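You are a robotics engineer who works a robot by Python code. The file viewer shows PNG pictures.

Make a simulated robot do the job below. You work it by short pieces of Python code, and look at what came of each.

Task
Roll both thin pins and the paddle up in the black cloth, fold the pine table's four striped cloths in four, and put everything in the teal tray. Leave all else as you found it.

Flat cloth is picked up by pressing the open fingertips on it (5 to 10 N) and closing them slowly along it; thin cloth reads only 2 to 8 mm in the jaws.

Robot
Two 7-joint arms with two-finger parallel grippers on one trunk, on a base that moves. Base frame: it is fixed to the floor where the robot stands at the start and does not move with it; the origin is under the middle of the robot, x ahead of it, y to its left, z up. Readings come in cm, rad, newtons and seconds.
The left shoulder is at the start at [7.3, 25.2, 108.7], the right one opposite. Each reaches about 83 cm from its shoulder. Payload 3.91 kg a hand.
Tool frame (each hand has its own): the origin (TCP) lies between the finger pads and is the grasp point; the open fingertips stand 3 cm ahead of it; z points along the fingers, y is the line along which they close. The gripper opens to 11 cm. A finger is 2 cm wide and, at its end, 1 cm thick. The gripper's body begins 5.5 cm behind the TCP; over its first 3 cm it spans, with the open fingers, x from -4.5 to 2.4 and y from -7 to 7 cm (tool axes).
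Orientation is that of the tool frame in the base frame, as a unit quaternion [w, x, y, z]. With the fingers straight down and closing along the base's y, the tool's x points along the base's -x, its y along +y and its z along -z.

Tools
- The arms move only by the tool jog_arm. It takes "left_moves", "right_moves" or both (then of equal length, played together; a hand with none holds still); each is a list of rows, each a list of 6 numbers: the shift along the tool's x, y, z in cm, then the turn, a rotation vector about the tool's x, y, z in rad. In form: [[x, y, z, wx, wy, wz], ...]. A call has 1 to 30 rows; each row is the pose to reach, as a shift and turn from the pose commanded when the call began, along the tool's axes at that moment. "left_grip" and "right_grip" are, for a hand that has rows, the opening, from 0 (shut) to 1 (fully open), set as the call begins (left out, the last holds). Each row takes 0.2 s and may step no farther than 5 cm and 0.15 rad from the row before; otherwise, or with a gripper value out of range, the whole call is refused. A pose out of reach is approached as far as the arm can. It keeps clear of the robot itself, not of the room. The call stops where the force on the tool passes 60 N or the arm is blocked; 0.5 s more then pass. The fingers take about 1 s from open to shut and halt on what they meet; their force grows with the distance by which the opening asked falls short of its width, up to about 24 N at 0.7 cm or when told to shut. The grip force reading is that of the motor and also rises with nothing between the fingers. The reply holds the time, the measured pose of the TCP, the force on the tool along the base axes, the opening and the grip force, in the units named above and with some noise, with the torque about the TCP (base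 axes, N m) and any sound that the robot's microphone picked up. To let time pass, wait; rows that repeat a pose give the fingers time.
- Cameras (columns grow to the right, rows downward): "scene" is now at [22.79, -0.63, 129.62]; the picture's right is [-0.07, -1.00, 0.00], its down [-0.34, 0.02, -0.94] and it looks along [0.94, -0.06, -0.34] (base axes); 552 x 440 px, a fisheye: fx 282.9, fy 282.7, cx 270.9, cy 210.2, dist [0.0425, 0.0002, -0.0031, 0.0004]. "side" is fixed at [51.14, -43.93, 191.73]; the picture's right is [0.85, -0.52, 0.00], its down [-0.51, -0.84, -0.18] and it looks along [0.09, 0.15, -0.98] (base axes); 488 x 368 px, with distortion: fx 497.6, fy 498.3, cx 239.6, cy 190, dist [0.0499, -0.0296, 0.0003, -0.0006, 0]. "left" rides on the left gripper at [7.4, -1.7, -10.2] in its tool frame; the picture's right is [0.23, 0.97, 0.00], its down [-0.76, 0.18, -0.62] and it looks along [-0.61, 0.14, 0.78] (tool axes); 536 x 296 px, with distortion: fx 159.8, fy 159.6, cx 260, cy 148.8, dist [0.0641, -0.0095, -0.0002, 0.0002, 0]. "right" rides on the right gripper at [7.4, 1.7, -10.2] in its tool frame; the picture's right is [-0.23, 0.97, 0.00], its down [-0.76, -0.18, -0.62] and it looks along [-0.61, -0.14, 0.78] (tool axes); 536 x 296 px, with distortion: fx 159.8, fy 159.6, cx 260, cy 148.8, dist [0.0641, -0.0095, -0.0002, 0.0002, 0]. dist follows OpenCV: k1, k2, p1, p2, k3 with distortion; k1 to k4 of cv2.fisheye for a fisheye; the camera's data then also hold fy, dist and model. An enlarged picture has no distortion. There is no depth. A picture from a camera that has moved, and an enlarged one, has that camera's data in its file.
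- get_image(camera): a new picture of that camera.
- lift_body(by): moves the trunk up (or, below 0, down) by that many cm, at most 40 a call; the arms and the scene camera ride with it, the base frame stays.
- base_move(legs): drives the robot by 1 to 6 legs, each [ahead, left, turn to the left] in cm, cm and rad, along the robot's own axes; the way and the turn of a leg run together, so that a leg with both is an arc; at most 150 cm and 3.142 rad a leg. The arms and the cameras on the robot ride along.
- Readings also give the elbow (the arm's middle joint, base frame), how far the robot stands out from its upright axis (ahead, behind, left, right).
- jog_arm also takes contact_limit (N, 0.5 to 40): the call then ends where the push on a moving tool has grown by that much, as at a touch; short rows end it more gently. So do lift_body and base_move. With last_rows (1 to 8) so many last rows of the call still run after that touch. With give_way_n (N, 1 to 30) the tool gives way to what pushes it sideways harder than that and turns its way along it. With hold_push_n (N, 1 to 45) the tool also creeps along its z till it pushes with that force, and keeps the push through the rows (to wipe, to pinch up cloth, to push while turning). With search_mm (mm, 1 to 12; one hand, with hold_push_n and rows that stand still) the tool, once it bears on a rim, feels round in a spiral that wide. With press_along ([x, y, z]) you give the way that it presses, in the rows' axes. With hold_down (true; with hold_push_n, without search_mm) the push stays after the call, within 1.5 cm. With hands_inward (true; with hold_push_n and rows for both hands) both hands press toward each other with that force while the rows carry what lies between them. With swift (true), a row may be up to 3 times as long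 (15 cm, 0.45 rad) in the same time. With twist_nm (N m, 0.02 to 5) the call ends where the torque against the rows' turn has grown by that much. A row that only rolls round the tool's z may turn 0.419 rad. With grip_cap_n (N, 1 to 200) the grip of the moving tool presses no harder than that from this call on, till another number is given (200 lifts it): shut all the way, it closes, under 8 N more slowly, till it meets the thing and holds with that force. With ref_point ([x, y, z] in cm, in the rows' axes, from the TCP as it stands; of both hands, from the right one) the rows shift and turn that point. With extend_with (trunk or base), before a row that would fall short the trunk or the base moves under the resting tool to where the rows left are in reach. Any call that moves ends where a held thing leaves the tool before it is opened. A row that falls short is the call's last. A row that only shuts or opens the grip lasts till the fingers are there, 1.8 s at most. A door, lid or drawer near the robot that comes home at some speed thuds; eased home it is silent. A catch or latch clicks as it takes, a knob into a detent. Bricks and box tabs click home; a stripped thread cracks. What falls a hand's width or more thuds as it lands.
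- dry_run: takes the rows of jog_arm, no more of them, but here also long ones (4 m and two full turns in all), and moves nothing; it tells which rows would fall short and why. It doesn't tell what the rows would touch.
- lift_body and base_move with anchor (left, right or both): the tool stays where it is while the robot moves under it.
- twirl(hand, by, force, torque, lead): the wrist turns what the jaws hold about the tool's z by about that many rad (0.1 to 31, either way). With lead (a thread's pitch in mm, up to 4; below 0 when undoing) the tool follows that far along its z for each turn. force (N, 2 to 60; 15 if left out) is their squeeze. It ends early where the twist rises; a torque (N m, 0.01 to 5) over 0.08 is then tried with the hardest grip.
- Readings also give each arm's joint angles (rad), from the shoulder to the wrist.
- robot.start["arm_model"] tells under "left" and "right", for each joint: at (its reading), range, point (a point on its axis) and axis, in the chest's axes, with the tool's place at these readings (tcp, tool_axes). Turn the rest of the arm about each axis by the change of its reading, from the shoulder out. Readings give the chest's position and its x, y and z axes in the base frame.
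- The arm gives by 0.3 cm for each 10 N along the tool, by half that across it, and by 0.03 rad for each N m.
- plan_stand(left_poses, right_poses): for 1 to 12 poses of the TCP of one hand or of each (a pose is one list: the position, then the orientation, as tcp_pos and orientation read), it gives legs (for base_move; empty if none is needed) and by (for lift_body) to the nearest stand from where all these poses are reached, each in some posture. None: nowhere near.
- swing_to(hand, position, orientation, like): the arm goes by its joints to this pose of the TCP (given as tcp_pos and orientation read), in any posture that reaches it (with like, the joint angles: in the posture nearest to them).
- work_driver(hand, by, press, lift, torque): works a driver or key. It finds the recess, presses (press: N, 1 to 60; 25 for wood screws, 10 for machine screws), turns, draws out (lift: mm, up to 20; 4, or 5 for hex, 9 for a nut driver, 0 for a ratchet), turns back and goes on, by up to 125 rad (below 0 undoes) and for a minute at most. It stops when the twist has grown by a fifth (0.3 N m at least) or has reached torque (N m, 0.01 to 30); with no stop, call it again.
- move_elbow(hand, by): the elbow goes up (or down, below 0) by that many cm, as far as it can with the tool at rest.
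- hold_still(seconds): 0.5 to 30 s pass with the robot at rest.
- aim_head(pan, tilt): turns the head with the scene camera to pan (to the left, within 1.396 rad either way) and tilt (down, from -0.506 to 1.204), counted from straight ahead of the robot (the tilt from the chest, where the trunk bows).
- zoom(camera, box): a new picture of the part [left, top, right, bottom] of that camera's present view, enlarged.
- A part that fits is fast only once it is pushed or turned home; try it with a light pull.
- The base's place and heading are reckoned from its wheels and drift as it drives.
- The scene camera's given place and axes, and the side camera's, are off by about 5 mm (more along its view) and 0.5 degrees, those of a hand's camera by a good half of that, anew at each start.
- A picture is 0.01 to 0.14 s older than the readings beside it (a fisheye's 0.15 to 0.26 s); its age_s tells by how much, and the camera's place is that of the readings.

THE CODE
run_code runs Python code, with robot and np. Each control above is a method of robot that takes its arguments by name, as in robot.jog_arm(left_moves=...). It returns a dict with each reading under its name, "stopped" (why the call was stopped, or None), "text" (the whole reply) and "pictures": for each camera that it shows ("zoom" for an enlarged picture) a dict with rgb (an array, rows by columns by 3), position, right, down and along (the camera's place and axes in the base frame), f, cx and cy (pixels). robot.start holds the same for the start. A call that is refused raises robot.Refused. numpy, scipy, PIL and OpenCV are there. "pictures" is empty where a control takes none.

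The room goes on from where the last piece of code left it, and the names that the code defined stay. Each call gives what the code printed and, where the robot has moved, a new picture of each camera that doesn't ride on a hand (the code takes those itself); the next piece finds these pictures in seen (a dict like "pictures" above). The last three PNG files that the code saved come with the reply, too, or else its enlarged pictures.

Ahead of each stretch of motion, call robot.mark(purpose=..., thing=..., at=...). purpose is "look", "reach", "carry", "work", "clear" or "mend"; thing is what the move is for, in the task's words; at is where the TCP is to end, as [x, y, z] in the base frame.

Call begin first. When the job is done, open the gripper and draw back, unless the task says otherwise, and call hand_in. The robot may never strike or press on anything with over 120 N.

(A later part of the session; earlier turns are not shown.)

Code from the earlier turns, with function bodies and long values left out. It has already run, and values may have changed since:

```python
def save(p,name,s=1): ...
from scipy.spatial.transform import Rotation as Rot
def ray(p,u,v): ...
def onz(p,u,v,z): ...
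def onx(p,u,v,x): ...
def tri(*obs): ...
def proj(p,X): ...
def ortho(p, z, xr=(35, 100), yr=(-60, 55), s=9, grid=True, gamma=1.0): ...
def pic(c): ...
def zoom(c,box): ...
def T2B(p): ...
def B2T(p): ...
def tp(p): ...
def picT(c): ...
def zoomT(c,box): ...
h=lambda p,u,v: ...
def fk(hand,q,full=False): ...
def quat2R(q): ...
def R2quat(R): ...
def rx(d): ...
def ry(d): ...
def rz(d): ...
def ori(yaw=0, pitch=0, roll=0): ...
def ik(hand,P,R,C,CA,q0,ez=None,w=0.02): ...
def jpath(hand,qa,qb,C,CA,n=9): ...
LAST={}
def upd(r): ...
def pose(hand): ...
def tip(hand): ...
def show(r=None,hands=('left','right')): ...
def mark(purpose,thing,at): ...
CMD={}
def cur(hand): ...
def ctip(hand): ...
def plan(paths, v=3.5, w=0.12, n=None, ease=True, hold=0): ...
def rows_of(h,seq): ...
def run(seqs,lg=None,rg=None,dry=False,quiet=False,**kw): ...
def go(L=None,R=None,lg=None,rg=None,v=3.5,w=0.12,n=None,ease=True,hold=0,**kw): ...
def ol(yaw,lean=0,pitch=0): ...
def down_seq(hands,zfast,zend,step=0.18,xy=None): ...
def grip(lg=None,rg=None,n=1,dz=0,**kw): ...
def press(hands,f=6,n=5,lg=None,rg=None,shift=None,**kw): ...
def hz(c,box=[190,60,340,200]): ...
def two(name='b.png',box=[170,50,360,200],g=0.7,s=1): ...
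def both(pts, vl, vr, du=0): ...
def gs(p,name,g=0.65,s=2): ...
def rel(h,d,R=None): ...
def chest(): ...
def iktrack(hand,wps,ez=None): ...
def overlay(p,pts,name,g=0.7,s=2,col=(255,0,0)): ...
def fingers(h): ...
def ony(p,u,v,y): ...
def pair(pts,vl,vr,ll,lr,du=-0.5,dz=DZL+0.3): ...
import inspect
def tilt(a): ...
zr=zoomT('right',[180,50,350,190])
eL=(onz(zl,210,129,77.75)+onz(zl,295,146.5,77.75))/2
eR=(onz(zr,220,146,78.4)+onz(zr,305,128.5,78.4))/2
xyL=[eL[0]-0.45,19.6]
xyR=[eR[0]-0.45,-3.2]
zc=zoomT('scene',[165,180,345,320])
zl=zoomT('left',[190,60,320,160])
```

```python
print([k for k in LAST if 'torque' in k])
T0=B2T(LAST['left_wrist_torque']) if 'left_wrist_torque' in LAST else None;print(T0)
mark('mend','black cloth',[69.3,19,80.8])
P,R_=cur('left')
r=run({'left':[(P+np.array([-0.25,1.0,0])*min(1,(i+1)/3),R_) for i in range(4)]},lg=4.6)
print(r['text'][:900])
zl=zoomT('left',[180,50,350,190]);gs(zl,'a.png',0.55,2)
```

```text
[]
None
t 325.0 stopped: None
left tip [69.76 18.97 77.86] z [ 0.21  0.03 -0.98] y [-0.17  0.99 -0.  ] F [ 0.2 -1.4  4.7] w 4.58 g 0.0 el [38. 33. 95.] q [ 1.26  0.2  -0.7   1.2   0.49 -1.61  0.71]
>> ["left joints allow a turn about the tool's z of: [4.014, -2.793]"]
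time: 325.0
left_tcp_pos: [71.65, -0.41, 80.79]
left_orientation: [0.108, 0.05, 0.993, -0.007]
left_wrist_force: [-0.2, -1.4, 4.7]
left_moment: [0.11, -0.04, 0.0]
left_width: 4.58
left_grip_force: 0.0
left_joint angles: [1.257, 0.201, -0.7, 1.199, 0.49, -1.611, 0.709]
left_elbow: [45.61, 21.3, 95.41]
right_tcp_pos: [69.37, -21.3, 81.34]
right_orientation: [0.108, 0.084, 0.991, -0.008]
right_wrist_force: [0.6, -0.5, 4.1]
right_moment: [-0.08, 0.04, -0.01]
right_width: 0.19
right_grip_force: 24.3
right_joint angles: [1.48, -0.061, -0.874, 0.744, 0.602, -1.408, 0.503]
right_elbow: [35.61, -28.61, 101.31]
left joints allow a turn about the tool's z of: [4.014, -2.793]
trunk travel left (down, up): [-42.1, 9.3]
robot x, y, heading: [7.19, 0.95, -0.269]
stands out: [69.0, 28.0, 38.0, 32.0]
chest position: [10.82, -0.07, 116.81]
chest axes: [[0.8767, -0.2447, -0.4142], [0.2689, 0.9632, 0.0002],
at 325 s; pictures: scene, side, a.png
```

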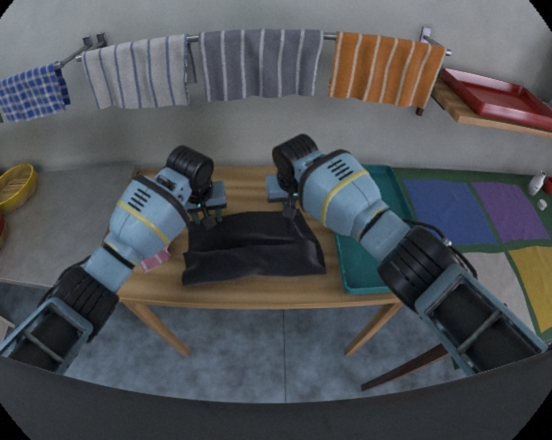

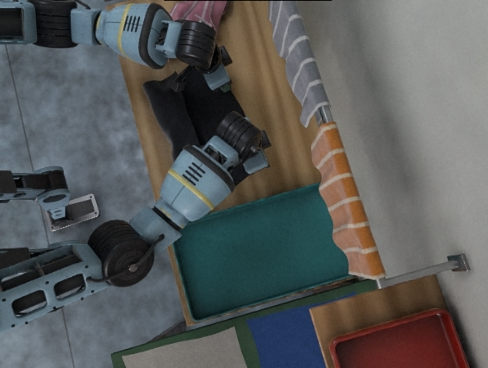

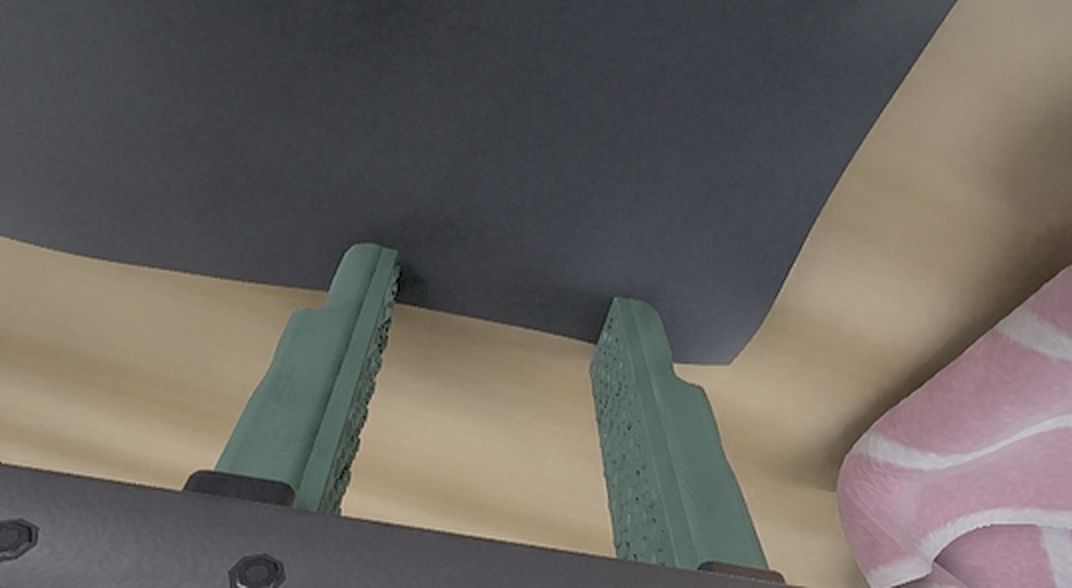

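```python
def cop(hd):
    F=B2T(LAST[hd+'_wrist_force']);M=B2T(LAST[hd+'_moment']);P,R_=pose(hd);r=3*R_[:,2]/100
    return round(float((M-np.cross(r,F))@np.cross(R_[:,1],[0,0,1])/max(F[2],0.5)*100),2),F.round(1)
print(cop('left'))
t,R_=ctip('left');Rn=Rot.from_rotvec(np.radians(1.2)*np.array([0.985,0.174,0])).as_matrix()@R_
pa=R_.T@np.array([0,0,-1.])
r=run({'left':[(t-3*Rn[:,2],Rn)]*3},hold_push_n=7,press_along=[float(x) for x in pa])
print(cop('left'))
```

```text
(3.3, array([ 0.2, -1.4,  4.7]))
t 325.8 stopped: None
left tip [69.76 19.   77.83] z [ 0.21  0.05 -0.98] y [-0.18  0.98  0.01] F [-0.4  0.1  6.6] w 4.59 g 0.0 el [38. 33. 95.] q [ 1.26  0.19 -0.71  1.19  0.48 -1.62  0.72]
>> ["left joints allow a turn about the tool's z of: [4.014, -2.793]"]
(-0.59, array([-0.4,  0.1,  6.6]))
at 326 s; pictures: scene, side
```

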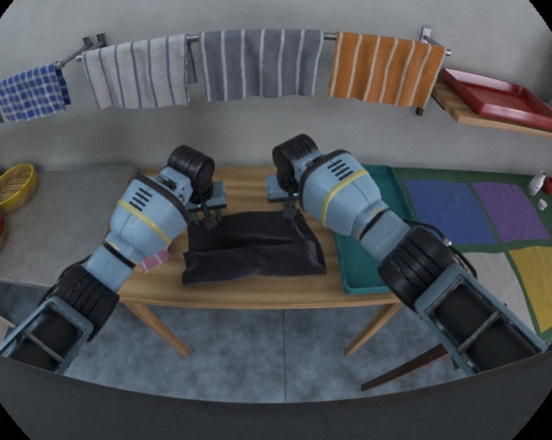

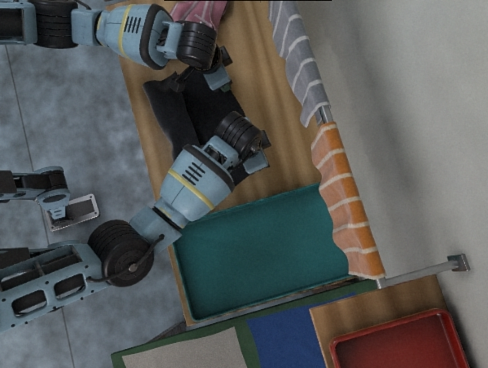

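```python
r=press(['left'],7,7,lg=0,shift={'left':[0.3,-1.8,0]},grip_cap_n=200)
two('b.png',box=[190,50,340,170],s=1)
zc=zoomT('scene',[165,180,345,320]);gs(zc,'c.png',0.55,2)
```

```text
t 327.4 stopped: None
left tip [70.06 17.18 77.81] z [ 0.21  0.05 -0.98] y [-0.17  0.99  0.02] F [-0.6 -1.9  6.4] w 0.22 g 6.3 el [39. 31. 96.] q [ 1.28  0.15 -0.72  1.15  0.46 -1.61  0.72]
>> ["left joints allow a turn about the tool's z of: [4.014, -2.793]"]
at 327 s; pictures: scene, side, b.png, c.png
```

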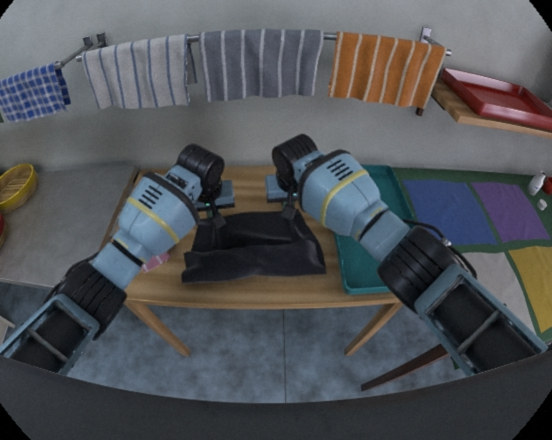

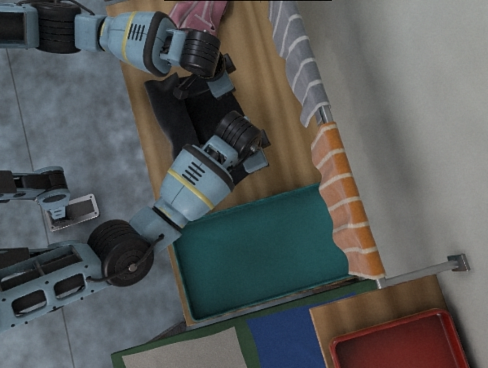

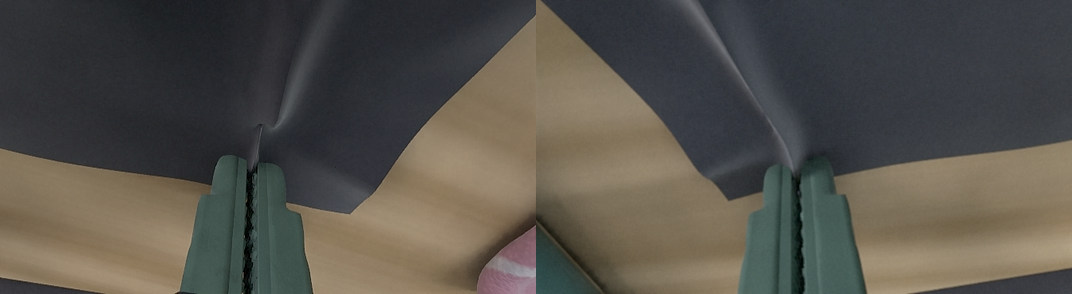

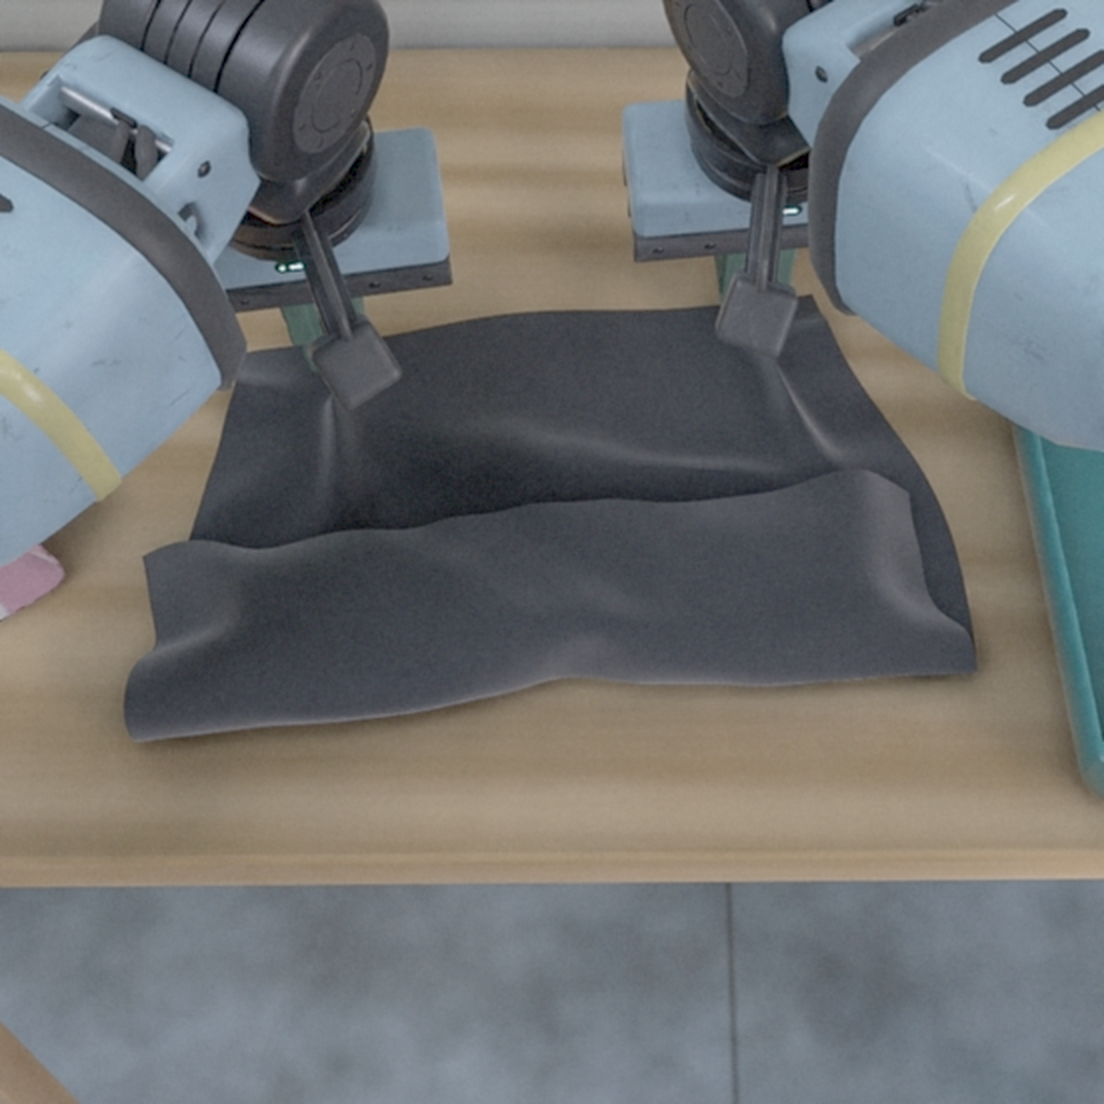

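```python
mark('work','black cloth',[52,-4.1,82])
def tailw(hd):
    out=[]
    for cu,cz,p in [(71.3,80.8,12),(68.8,85.0,12),(61.6,88.5,20),(55.6,86.2,35),(53.6,82.9,48),(53.5,80.2,55)]:
        u=cu+np.cos(np.radians(p));z=cz+np.sin(np.radians(p))+0.2
        dv=-0.105*(72.2-cu)
        if hd=='right': out.append(([u,-1.8+dv,z],ol(7,p)))
        else: out.append(([u-3.15,17.15+dv,z-0.65],ol(8,p)))
    return out
r=go(L=tailw('left'),R=tailw('right'),v=2.2,w=0.1,dry=True)
if 'short' not in r['text'] or 'no row' in r['text'].lower():
    r=go(L=tailw('left'),R=tailw('right'),v=2.2,w=0.1)
    two('b.png',box=[130,30,400,200],s=1)
    zc=zoomT('scene',[165,190,345,330]);gs(zc,'c.png',0.55,2)
    zs=zoomT('side',[100,50,290,240]);save(ortho(zs,79.6,(42,80),(-14,30),18,gamma=0.5),'a.png')
```

```text
every row is in reach
t 331.2 stopped: None
left tip [50.9  15.09 80.32] z [ 0.81  0.11 -0.58] y [-0.14  0.99 -0.  ] F [ 0.2 -3.7  1. ] w 0.22 g 7.5 el [26. 42. 89.] q [ 0.87  0.53 -1.26  2.2  -0.37 -1.66  1.38]
right tip [54.04 -3.74 81.  ] z [ 0.81  0.11 -0.57] y [-0.13  0.99  0.  ] F [0.2 3.2 0. ] w 0.19 g 23.9 el [ 27. -35.  89.] q [ 0.9   0.48 -1.2   2.12 -0.26 -1.41  1.17]
>> ["left joints allow a turn about the tool's z of: [5.585, -2.269]", "right joints allow a turn about the tool's z of: [2.443, -5.585]"]
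at 332 s; pictures: scene, side, b.png, c.png, a.png
```

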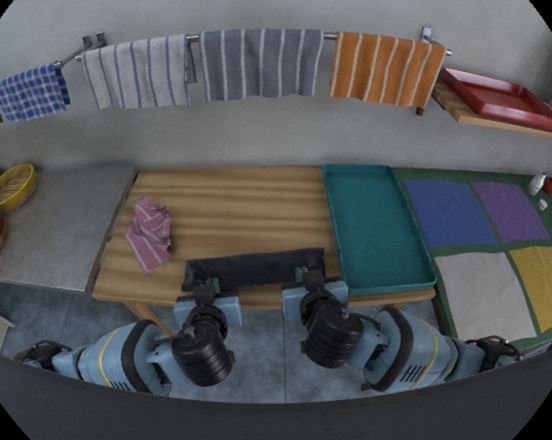

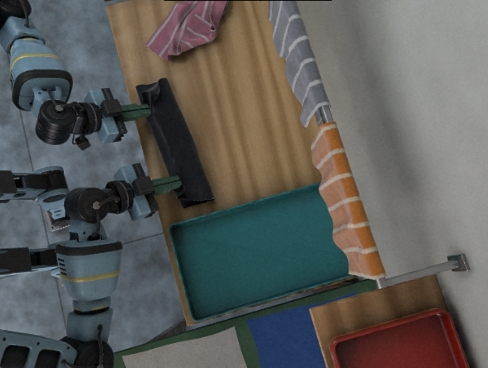

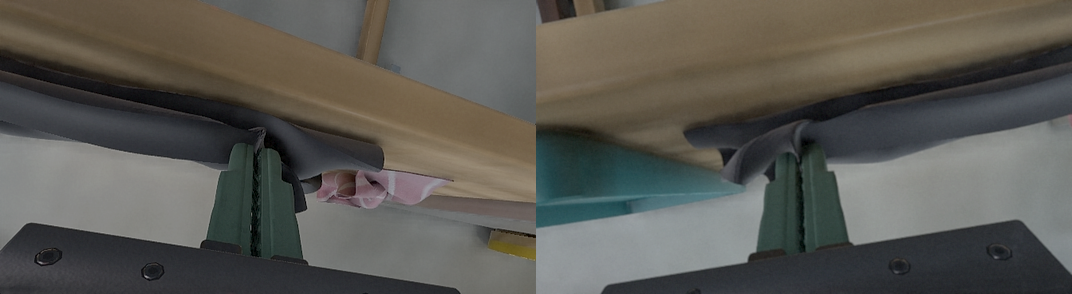

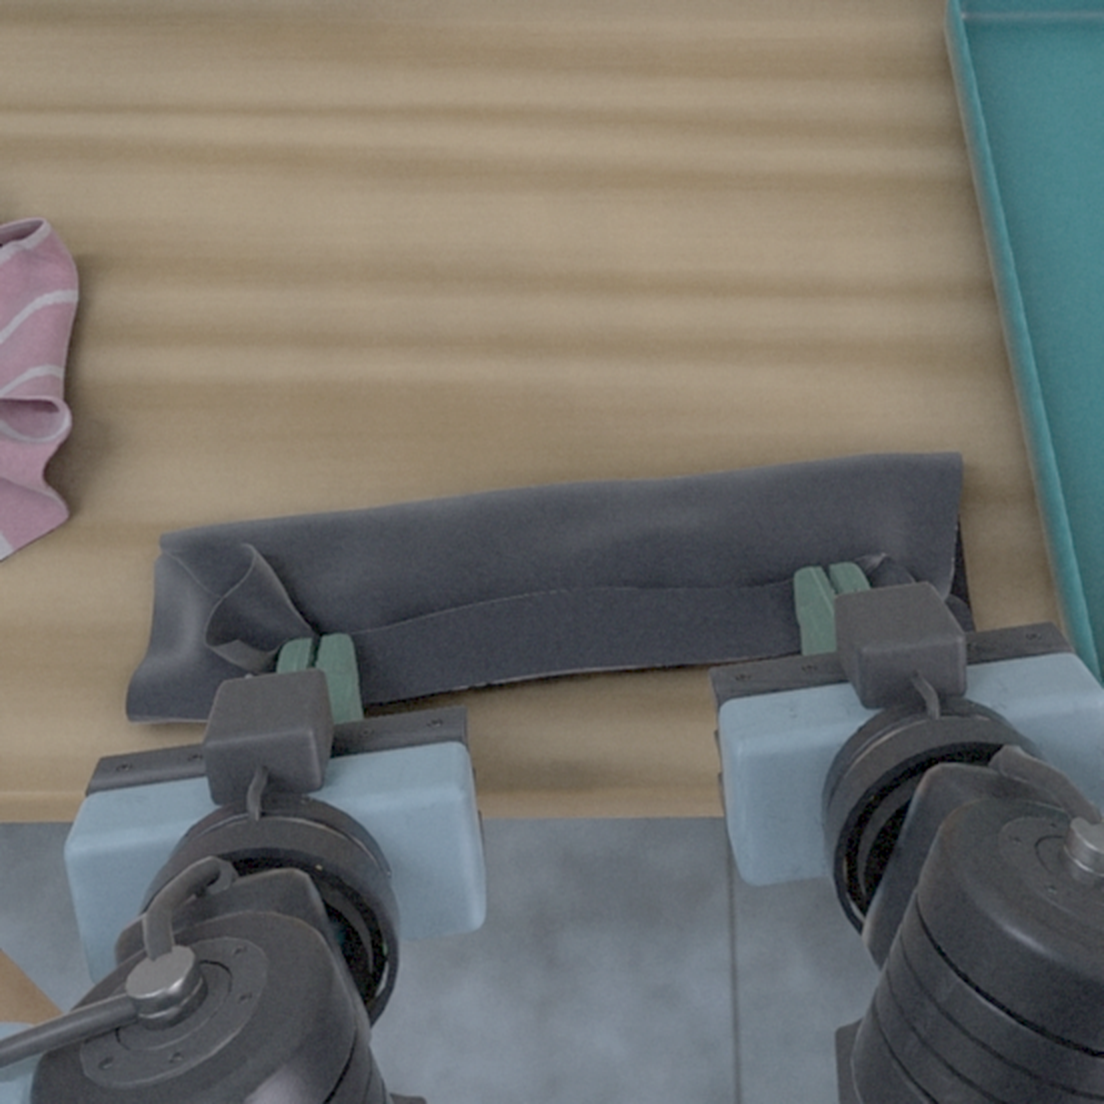

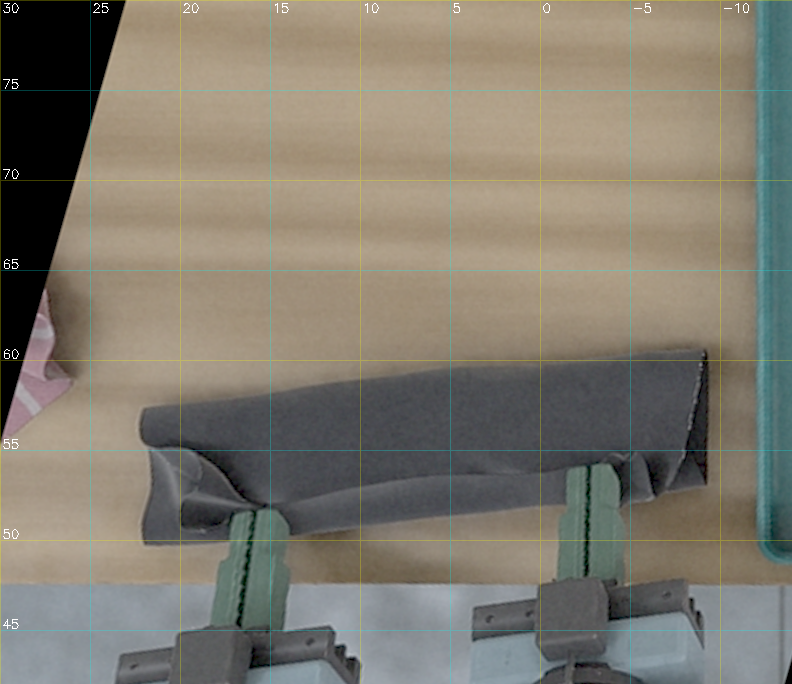

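```python
gs(zoomT('left',[200,70,380,200]),'a.png',0.5,2);gs(zoomT('right',[160,70,340,200]),'b.png',0.5,2)
zs=zoomT('side',[125,70,225,215]);im=zs['rgb'].astype(float);im=np.clip((im-15)/(75-15),0,1)*255;save(im.astype(np.uint8),'c.png',2)
```

```text
at 332 s; pictures: a.png, b.png, c.png
```

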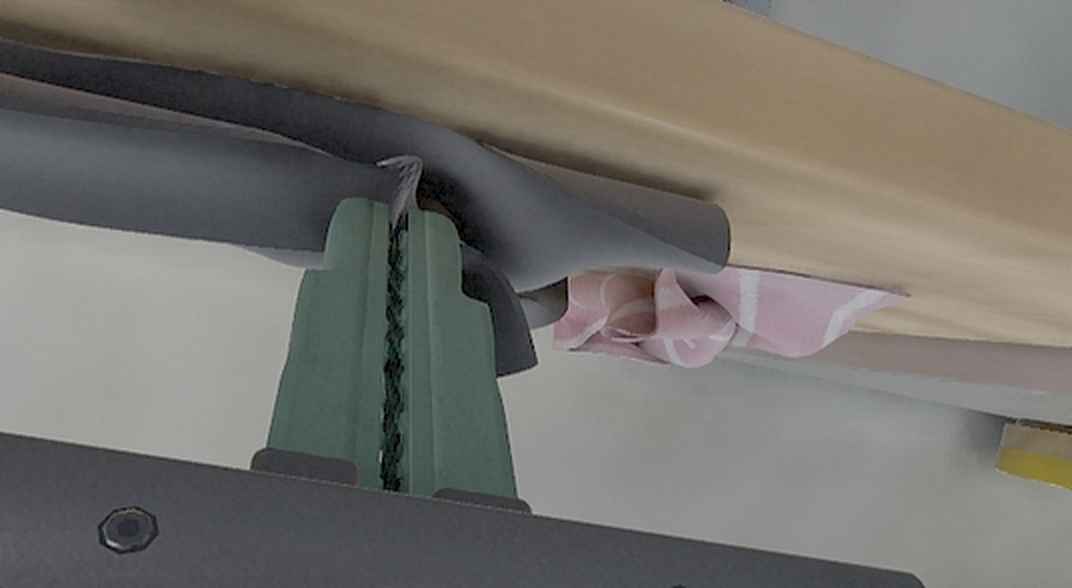

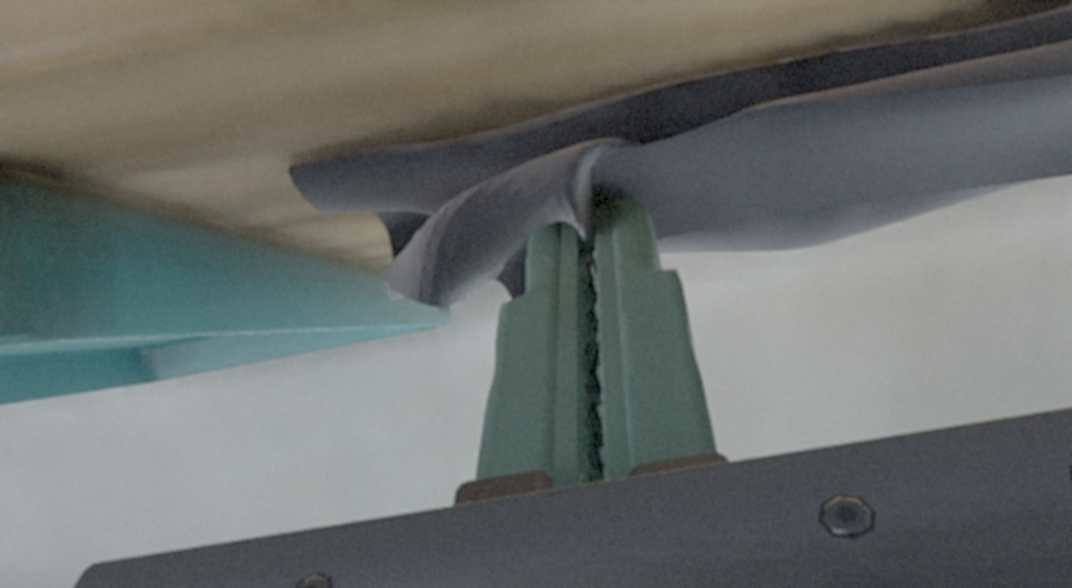

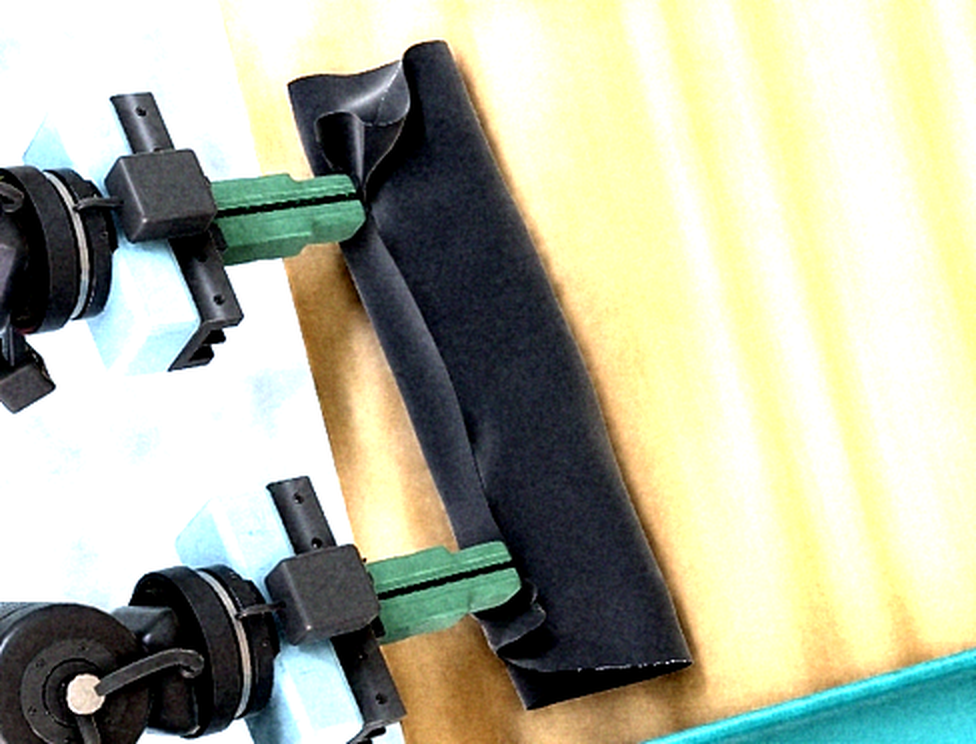

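```python
Lw=[([50.3,14.9,80.6],ol(8,80)),([49.6,14.8,80.5],ol(8,106))];Rw=[([53.3,-3.6,81.5],ol(7,80)),([52.6,-3.6,81.6],ol(7,106))]
r=go(L=Lw,R=Rw,dry=True)
if 'every row' in r['text']:
    r=go(L=Lw,R=Rw,w=0.11)
    two('b.png',box=[130,60,400,230],s=1)
    zc=zoomT('scene',[165,210,345,350]);gs(zc,'c.png',0.55,2)
    zs=zoomT('side',[115,70,225,215]);gs(zs,'a.png',0.5,2)
```

```text
every row is in reach
t 334.0 stopped: None
left tip [49.57 14.79 80.26] z [0.95 0.14 0.27] y [-0.14  0.99  0.  ] F [ 0.  -1.2  0.9] w 0.22 g 6.5 el [24. 40. 87.] q [ 0.8   0.44 -1.56  1.66 -1.44 -1.66  1.88]
right tip [52.62 -3.74 81.32] z [0.95 0.12 0.27] y [-0.12  0.99 -0.  ] F [ 0.5  0.9 -0.2] w 0.19 g 23.9 el [ 23. -34.  86.] q [ 0.75  0.44 -1.42  1.66 -1.55 -1.29  1.96]
>> ["left joints allow a turn about the tool's z of: [4.887, -1.047]", "right joints allow a turn about the tool's z of: [1.047, -4.887]"]
at 334 s; pictures: scene, side, b.png, c.png, a.png
```

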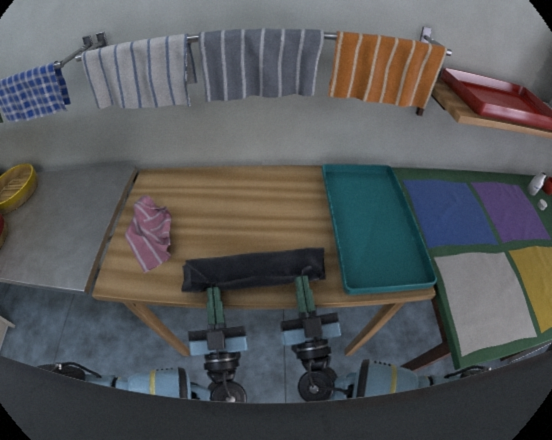

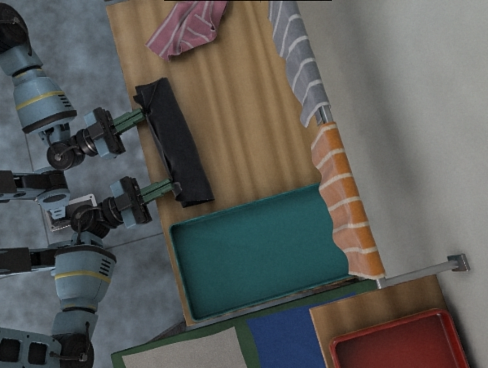

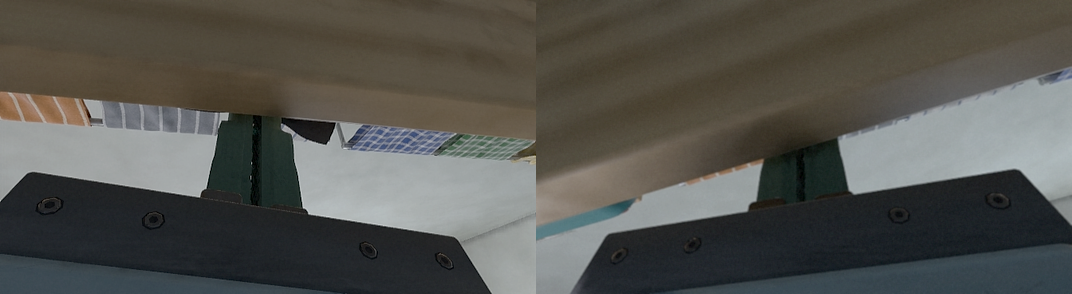

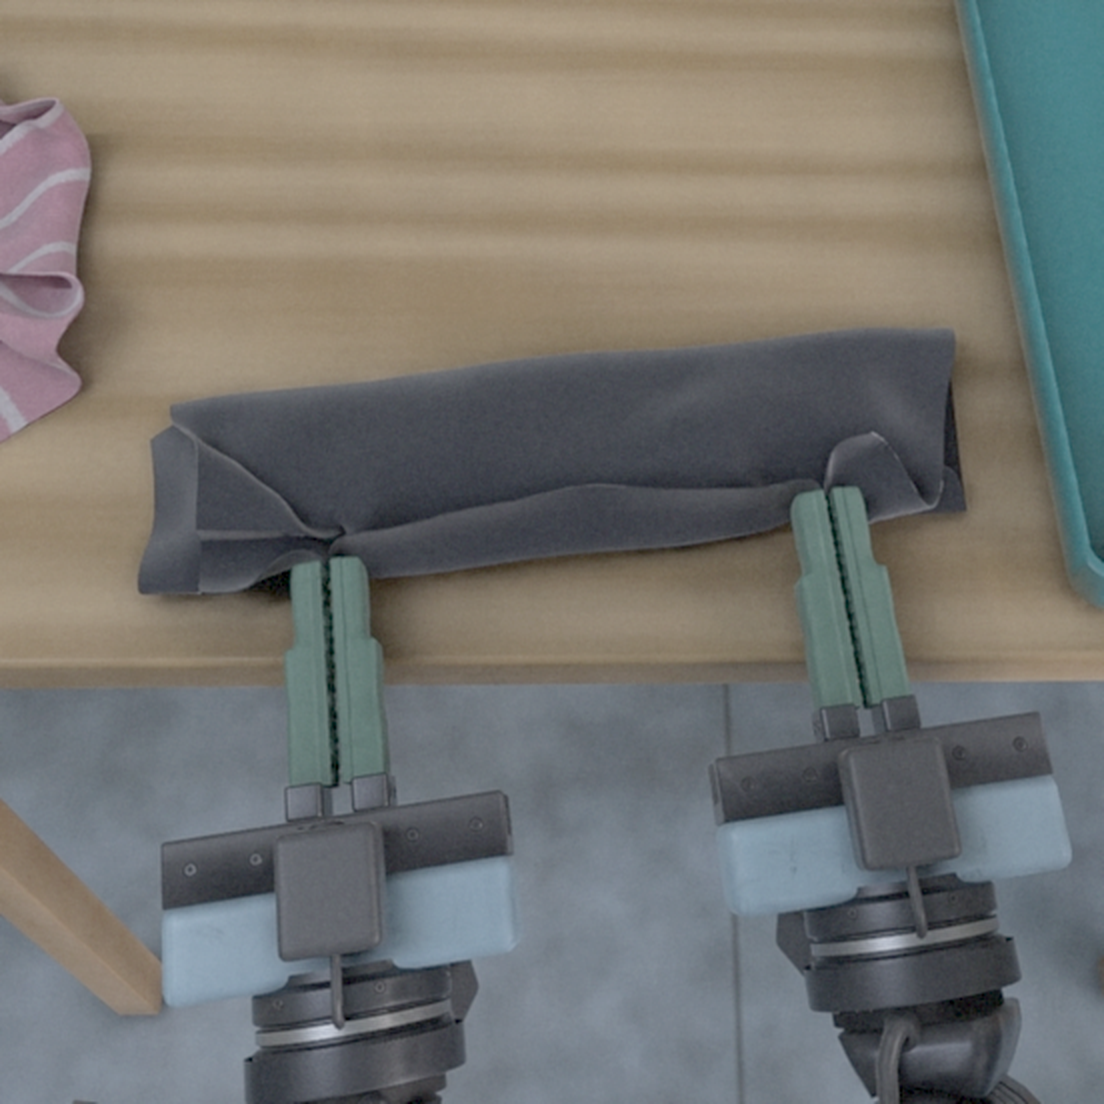

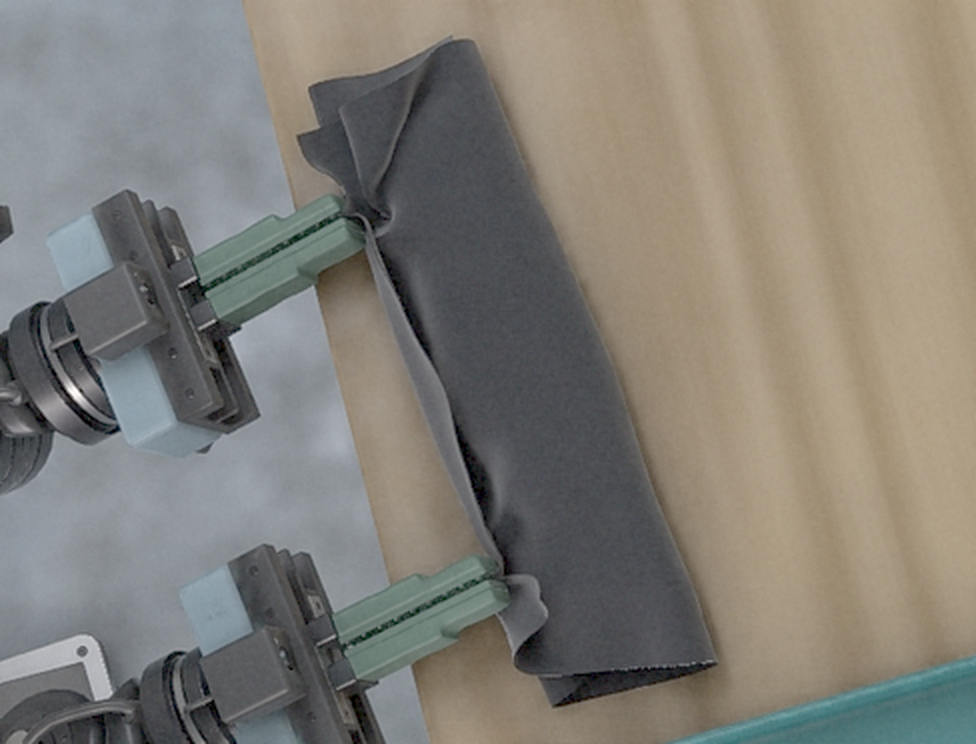

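```python
mark('clear','black cloth',[46,-4.5,82])
r=go(L=[([49.2,14.9,80.5],ol(8,106)),([47.6,14.9,80.4],ol(8,104)),([46.3,15.2,81.5],ol(6,98))],R=[([52.2,-3.8,81.5],ol(7,106)),([50.6,-4.1,81.3],ol(7,104)),([48.8,-4.4,82.2],ol(7,98))],lg=3,rg=3,n=6)
zc=zoomT('scene',[165,210,345,350]);gs(zc,'c.png',0.55,2)
zs=zoomT('side',[115,70,225,215]);gs(zs,'a.png',0.5,2)
```

```text
t 335.5 stopped: None
left tip [46.29 15.18 81.27] z [0.99 0.11 0.14] y [-0.11  0.99 -0.  ] F [-0.1 -1.1  0.7] w 3.02 g 0.1 el [22. 42. 87.] q [ 0.76  0.53 -1.59  1.89 -1.36 -1.66  1.77]
right tip [48.83 -4.5  81.98] z [0.98 0.12 0.14] y [-0.12  0.99  0.  ] F [ 0.5  0.4 -0.5] w 2.99 g 0.1 el [ 21. -36.  87.] q [ 0.69  0.52 -1.43  1.88 -1.43 -1.29  1.78]
>> ["left joints allow a turn about the tool's z of: [4.887, -1.222]", "right joints allow a turn about the tool's z of: [1.222, -4.887]"]
at 336 s; pictures: scene, side, c.png, a.png
```

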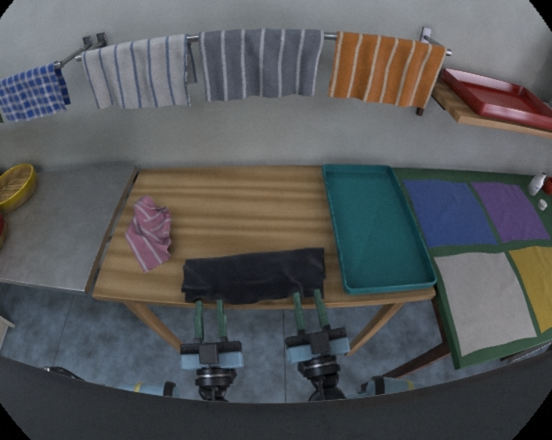

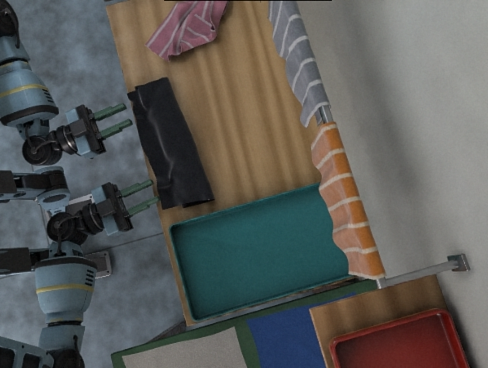

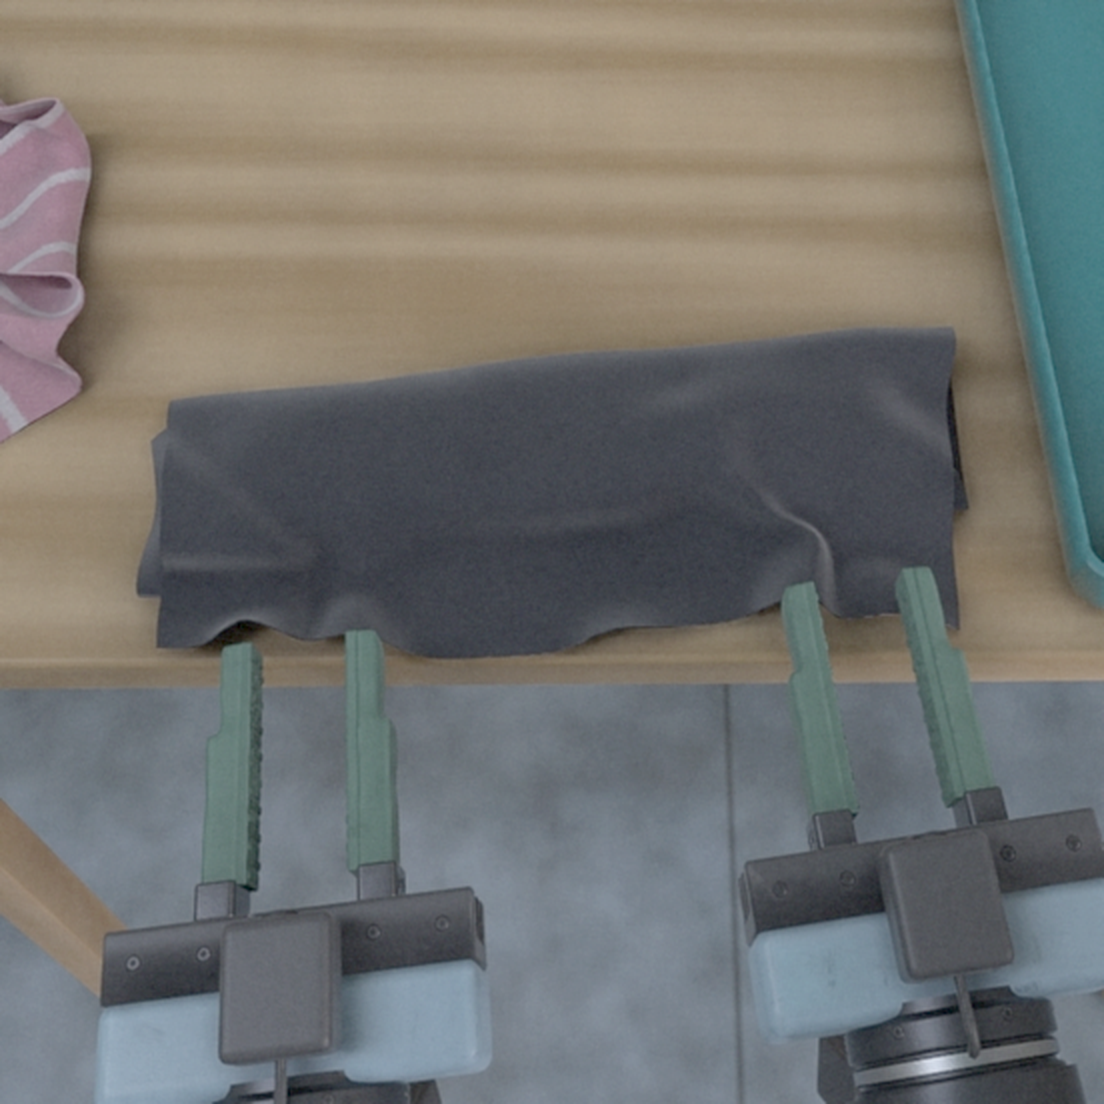

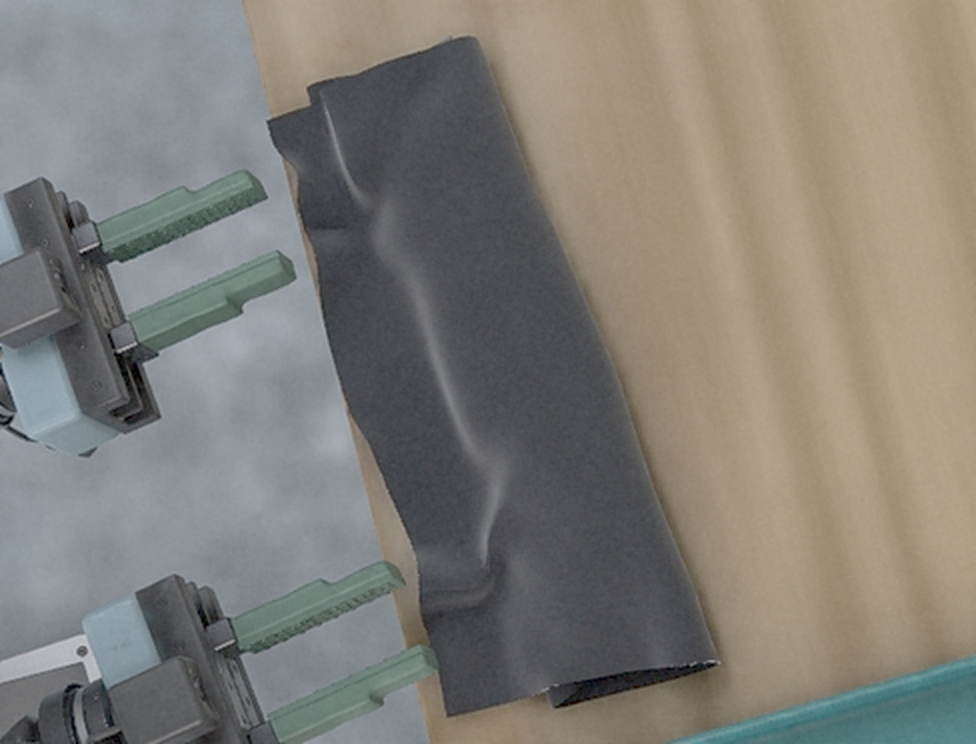

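```python
zs=zoomT('side',[105,60,245,225]);save(np.hstack([ortho(zs,78.6,(44,66),(-14,28),14,gamma=0.5),ortho(zc,78.6,(44,66),(-14,28),14,gamma=0.5)]),'a.png')
def rx(a): return Rot.from_euler('x',a,degrees=True).as_matrix()
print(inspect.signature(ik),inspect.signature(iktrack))
def carry(s,cL,cR):
    # s 0..1: returns (tipL,RL),(tipR,RR)
    pass
LA=[([47.5,16.5,85],ol(0,62)),([51,19,86],ol(-45,28)),([53,20.8,83.5],ol(-83,8))]
RA=[([50,-5,85.5],ol(14,62)),([54,-6.5,86.5],ol(55,28)),([56.7,-8,84],ol(97,8))]
LB=[([53,20.8,84],ol(-83,8)),([54,4,84],rx(-8)@ol(-45,10)),([52,-18,84],rx(-15)@ol(-8,12)),([51.8,-29.8,80],rx(-22)@ol(0,12))]
RB=[([56.7,-8,84.5],ol(97,8)),([74,-16,84.5],rx(-4)@ol(135,-12)),([80,-22,84.5],rx(-8)@ol(172,-26)),([80.5,-29.8,80.5],rx(-10)@ol(180,-28))]
r=go(L=LA+LB,R=RA+RB,v=4.5,w=0.14,dry=True)
sq=plan({'left':LA+LB,'right':RA+RB},4.5,0.14);print(len(sq['left']))
r=robot.dry_run(left_moves=rows_of('left',[(np.array(p)-3*R[:,2],R) for p,R in LA+LB]),right_moves=rows_of('right',[(np.array(p)-3*R[:,2],R) for p,R in RA+RB]));print(r['text'])
```

```text
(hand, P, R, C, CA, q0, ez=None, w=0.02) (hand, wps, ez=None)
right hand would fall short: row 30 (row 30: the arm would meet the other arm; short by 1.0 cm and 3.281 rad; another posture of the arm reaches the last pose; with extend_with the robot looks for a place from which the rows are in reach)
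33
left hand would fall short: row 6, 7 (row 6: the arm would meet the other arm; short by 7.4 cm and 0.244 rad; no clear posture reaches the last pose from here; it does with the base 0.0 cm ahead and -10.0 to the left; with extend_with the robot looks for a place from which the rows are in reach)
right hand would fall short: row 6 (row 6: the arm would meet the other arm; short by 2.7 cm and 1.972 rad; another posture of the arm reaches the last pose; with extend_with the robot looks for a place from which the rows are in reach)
at 336 s; pictures: scene, side, a.png
```

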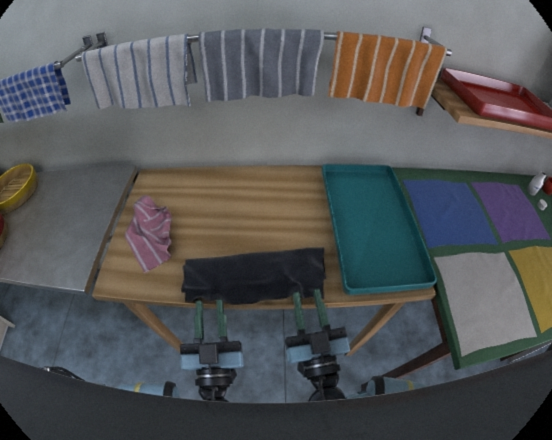

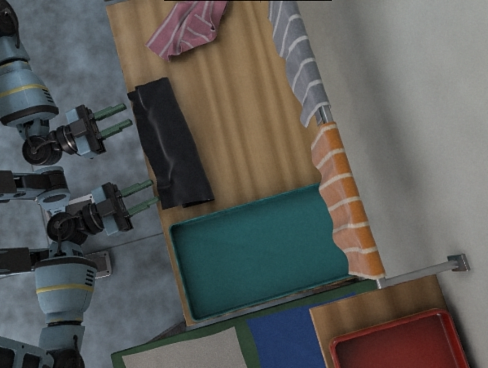

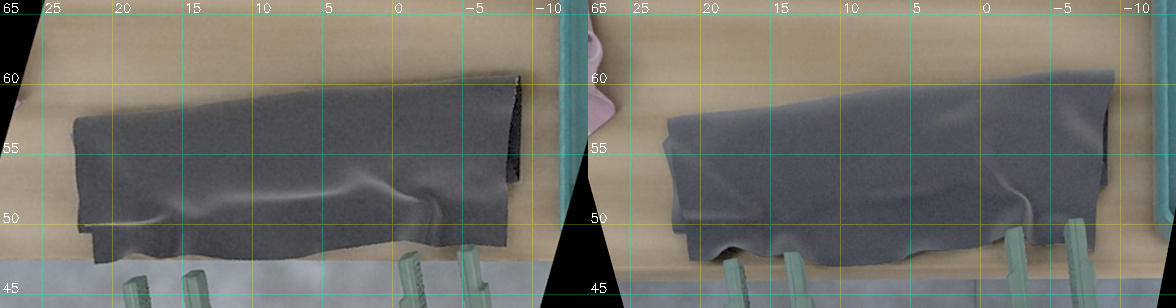

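```python
def emu(Lw,Rw,sh,pre=([],[])):
    f=lambda W:[(np.array(p,float)-np.array([sh[0],sh[1],0])-3*R[:,2],R) for p,R in W]
    g=lambda W:[(np.array(p,float)-3*R[:,2],R) for p,R in W]
    a={}
    if Lw is not None: a['left_moves']=rows_of('left',g(pre[0])+f(Lw))
    if Rw is not None: a['right_moves']=rows_of('right',g(pre[1])+f(Rw))
    try: return robot.dry_run(**a)['text']
    except robot.Refused as e: return 'REF '+str(e)
def carryW(s,rl=-22,rr=12,c1=(66.2,-28.5),D=28.4,z=84.3):
    # s: 0..1 progress; roll axis turns 7 -> 90 deg
    a=np.radians(7+83*s);c0=np.array([55,6.4]);c1=np.array(c1)
    c=c0+(c1-c0)*np.array([min(1,s*1.25),s**1.15])
    d=np.array([np.sin(a),-np.cos(a)])
    axis=np.r_[d,0];Q=lambda x:Rot.from_rotvec(axis*np.radians(x*s)).as_matrix()
    pl=c-d*D/2;pr=c+d*D/2;y=np.degrees(a)
    return ([pl[0]-0.55,pl[1],z-0.7],Q(rl)@ol(y-90,8+4*s)),([pr[0],pr[1],z],Q(rr)@ol(y+90,8-36*s))
for sh in [(0,0),(3,-8),(4,-12),(4,-16)]:
  for rl,rr in [(-22,0),(-22,15)]:
    W=[carryW(s,rl,rr) for s in np.linspace(0,1,8)]+[carryW(1,rl,rr,(66.2,-29.8),z=80.5)]
    print(sh,rl,rr,emu([w[0] for w in W],[w[1] for w in W],sh,(LA[:2],RA[:2])))
```

```text
(0, 0) -22 0 left hand would fall short: row 10, 11 (row 10: the arm would meet the robot's body; short by 6.1 cm and 0.175 rad; no clear posture reaches the last pose from here; it does with the base 0.0 cm ahead and -10.0 to the left; with extend_with the robot looks for a place from which the rows are in reach)
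(0, 0) -22 15 left hand would fall short: row 10, 11 (row 10: the arm would meet the robot's body; short by 6.0 cm and 0.175 rad; no clear posture reaches the last pose from here; it does with the base 0.0 cm ahead and -10.0 to the left; with extend_with the robot looks for a place from which the rows are in reach)
(3, -8) -22 0 every row is in reach
(3, -8) -22 15 every row is in reach
(4, -12) -22 0 every row is in reach
(4, -12) -22 15 every row is in reach
(4, -16) -22 0 every row is in reach
(4, -16) -22 15 every row is in reach
at 336 s; pictures: scene, side
```

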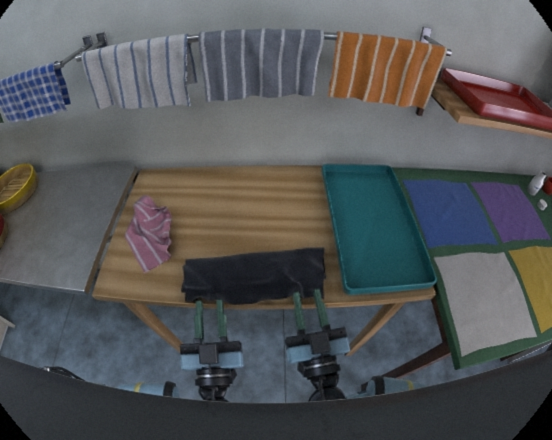

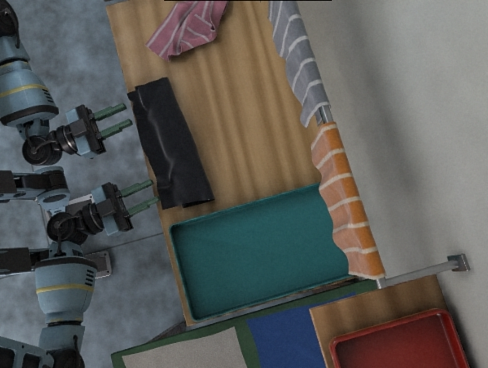

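```python
mark('reach','black cloth roll',[56.8,-8.4,87])
r=go(L=LA,R=RA,lg=7.8,rg=7.8,v=4,w=0.135,dry=True)
if 'every row' in r['text']:
    r=go(L=LA,R=RA,lg=7.8,rg=7.8,v=4,w=0.135)
    before=picT('scene')
    r=upd(robot.base_move(legs=[[4,-12,0]],anchor='both'));CMD.clear();show(r);print(r['text'][-600:])
    two('b.png',box=[130,20,400,200],s=1)
    zs=zoomT('side',[105,50,245,225]);gs(zs,'a.png',0.55,2)
```

```text
every row is in reach
t 340.1 stopped: None
left tip [52.99 20.84 83.28] z [ 0.01 -0.14 -0.99] y [ 0.99  0.13 -0.  ] F [-0.4 -0.5  0.3] w 7.84 g 0.1 el [ 36.  50. 106.] q [ 1.58  0.79 -1.38  1.91  1.32 -1.44 -0.36]
right tip [56.75 -8.23 83.78] z [-0.02  0.13 -0.99] y [-0.99 -0.12  0.  ] F [ 0.3  0.5 -0.1] w 7.81 g 0.0 el [ 40. -37. 105.] q [ 1.62  0.55 -1.36  1.68  1.33 -1.5  -0.61]
>> ["left joints allow a turn about the tool's z of: [2.618, -3.665]", "right joints allow a turn about the tool's z of: [3.84, -2.443]"]
t 343.2 stopped: None
left tip [52.96 21.26 83.22] z [ 0.02 -0.14 -0.99] y [ 0.99  0.13 -0.  ] F [-0.1 -0.2 -0.1] w 7.84 g 0.1 el [ 31.  46. 109.] q [ 1.5   1.16 -1.32  2.04  1.38 -1.36 -0.59]
right tip [56.79 -7.73 83.72] z [-0.02  0.13 -0.99] y [-0.99 -0.12  0.  ] F [ 0.4  0.2 -0.6] w 7.81 g 0.0 el [ 47. -40. 104.] q [ 1.62  0.27 -1.41  1.64  1.26 -1.52 -0.36]
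8.89]
right_tcp_pos: [52.56, -23.12, 86.69]
right_orientation: [0.051, -0.651, 0.756, 0.045]
right_wrist_force: [0.4, 0.1, -0.6]
right_moment: [-0.01, 0.05, 0.0]
right_width: 7.81
right_grip_force: 0.0
right_joint angles: [1.621, 0.265, -1.408, 1.639, 1.26, -1.522, -0.361]
right_elbow: [34.69, -51.11, 104.2]
trunk travel left (down, up): [-42.1, 9.4]
robot x, y, heading: [8.08, -11.38, -0.274]
stands out: [52.0, 28.0, 62.0, 37.0]
chest position: [11.62, -12.39, 116.72]
chest axes: [[0.8763, -0.2428, -0.4161], [0.2669, 0.9637, -0.0004], [0.4011, -0.1107, 0.9093]]
head pan, tilt: [-0.002, 0.852]
at 343 s; pictures: scene, side, b.png, a.png
```

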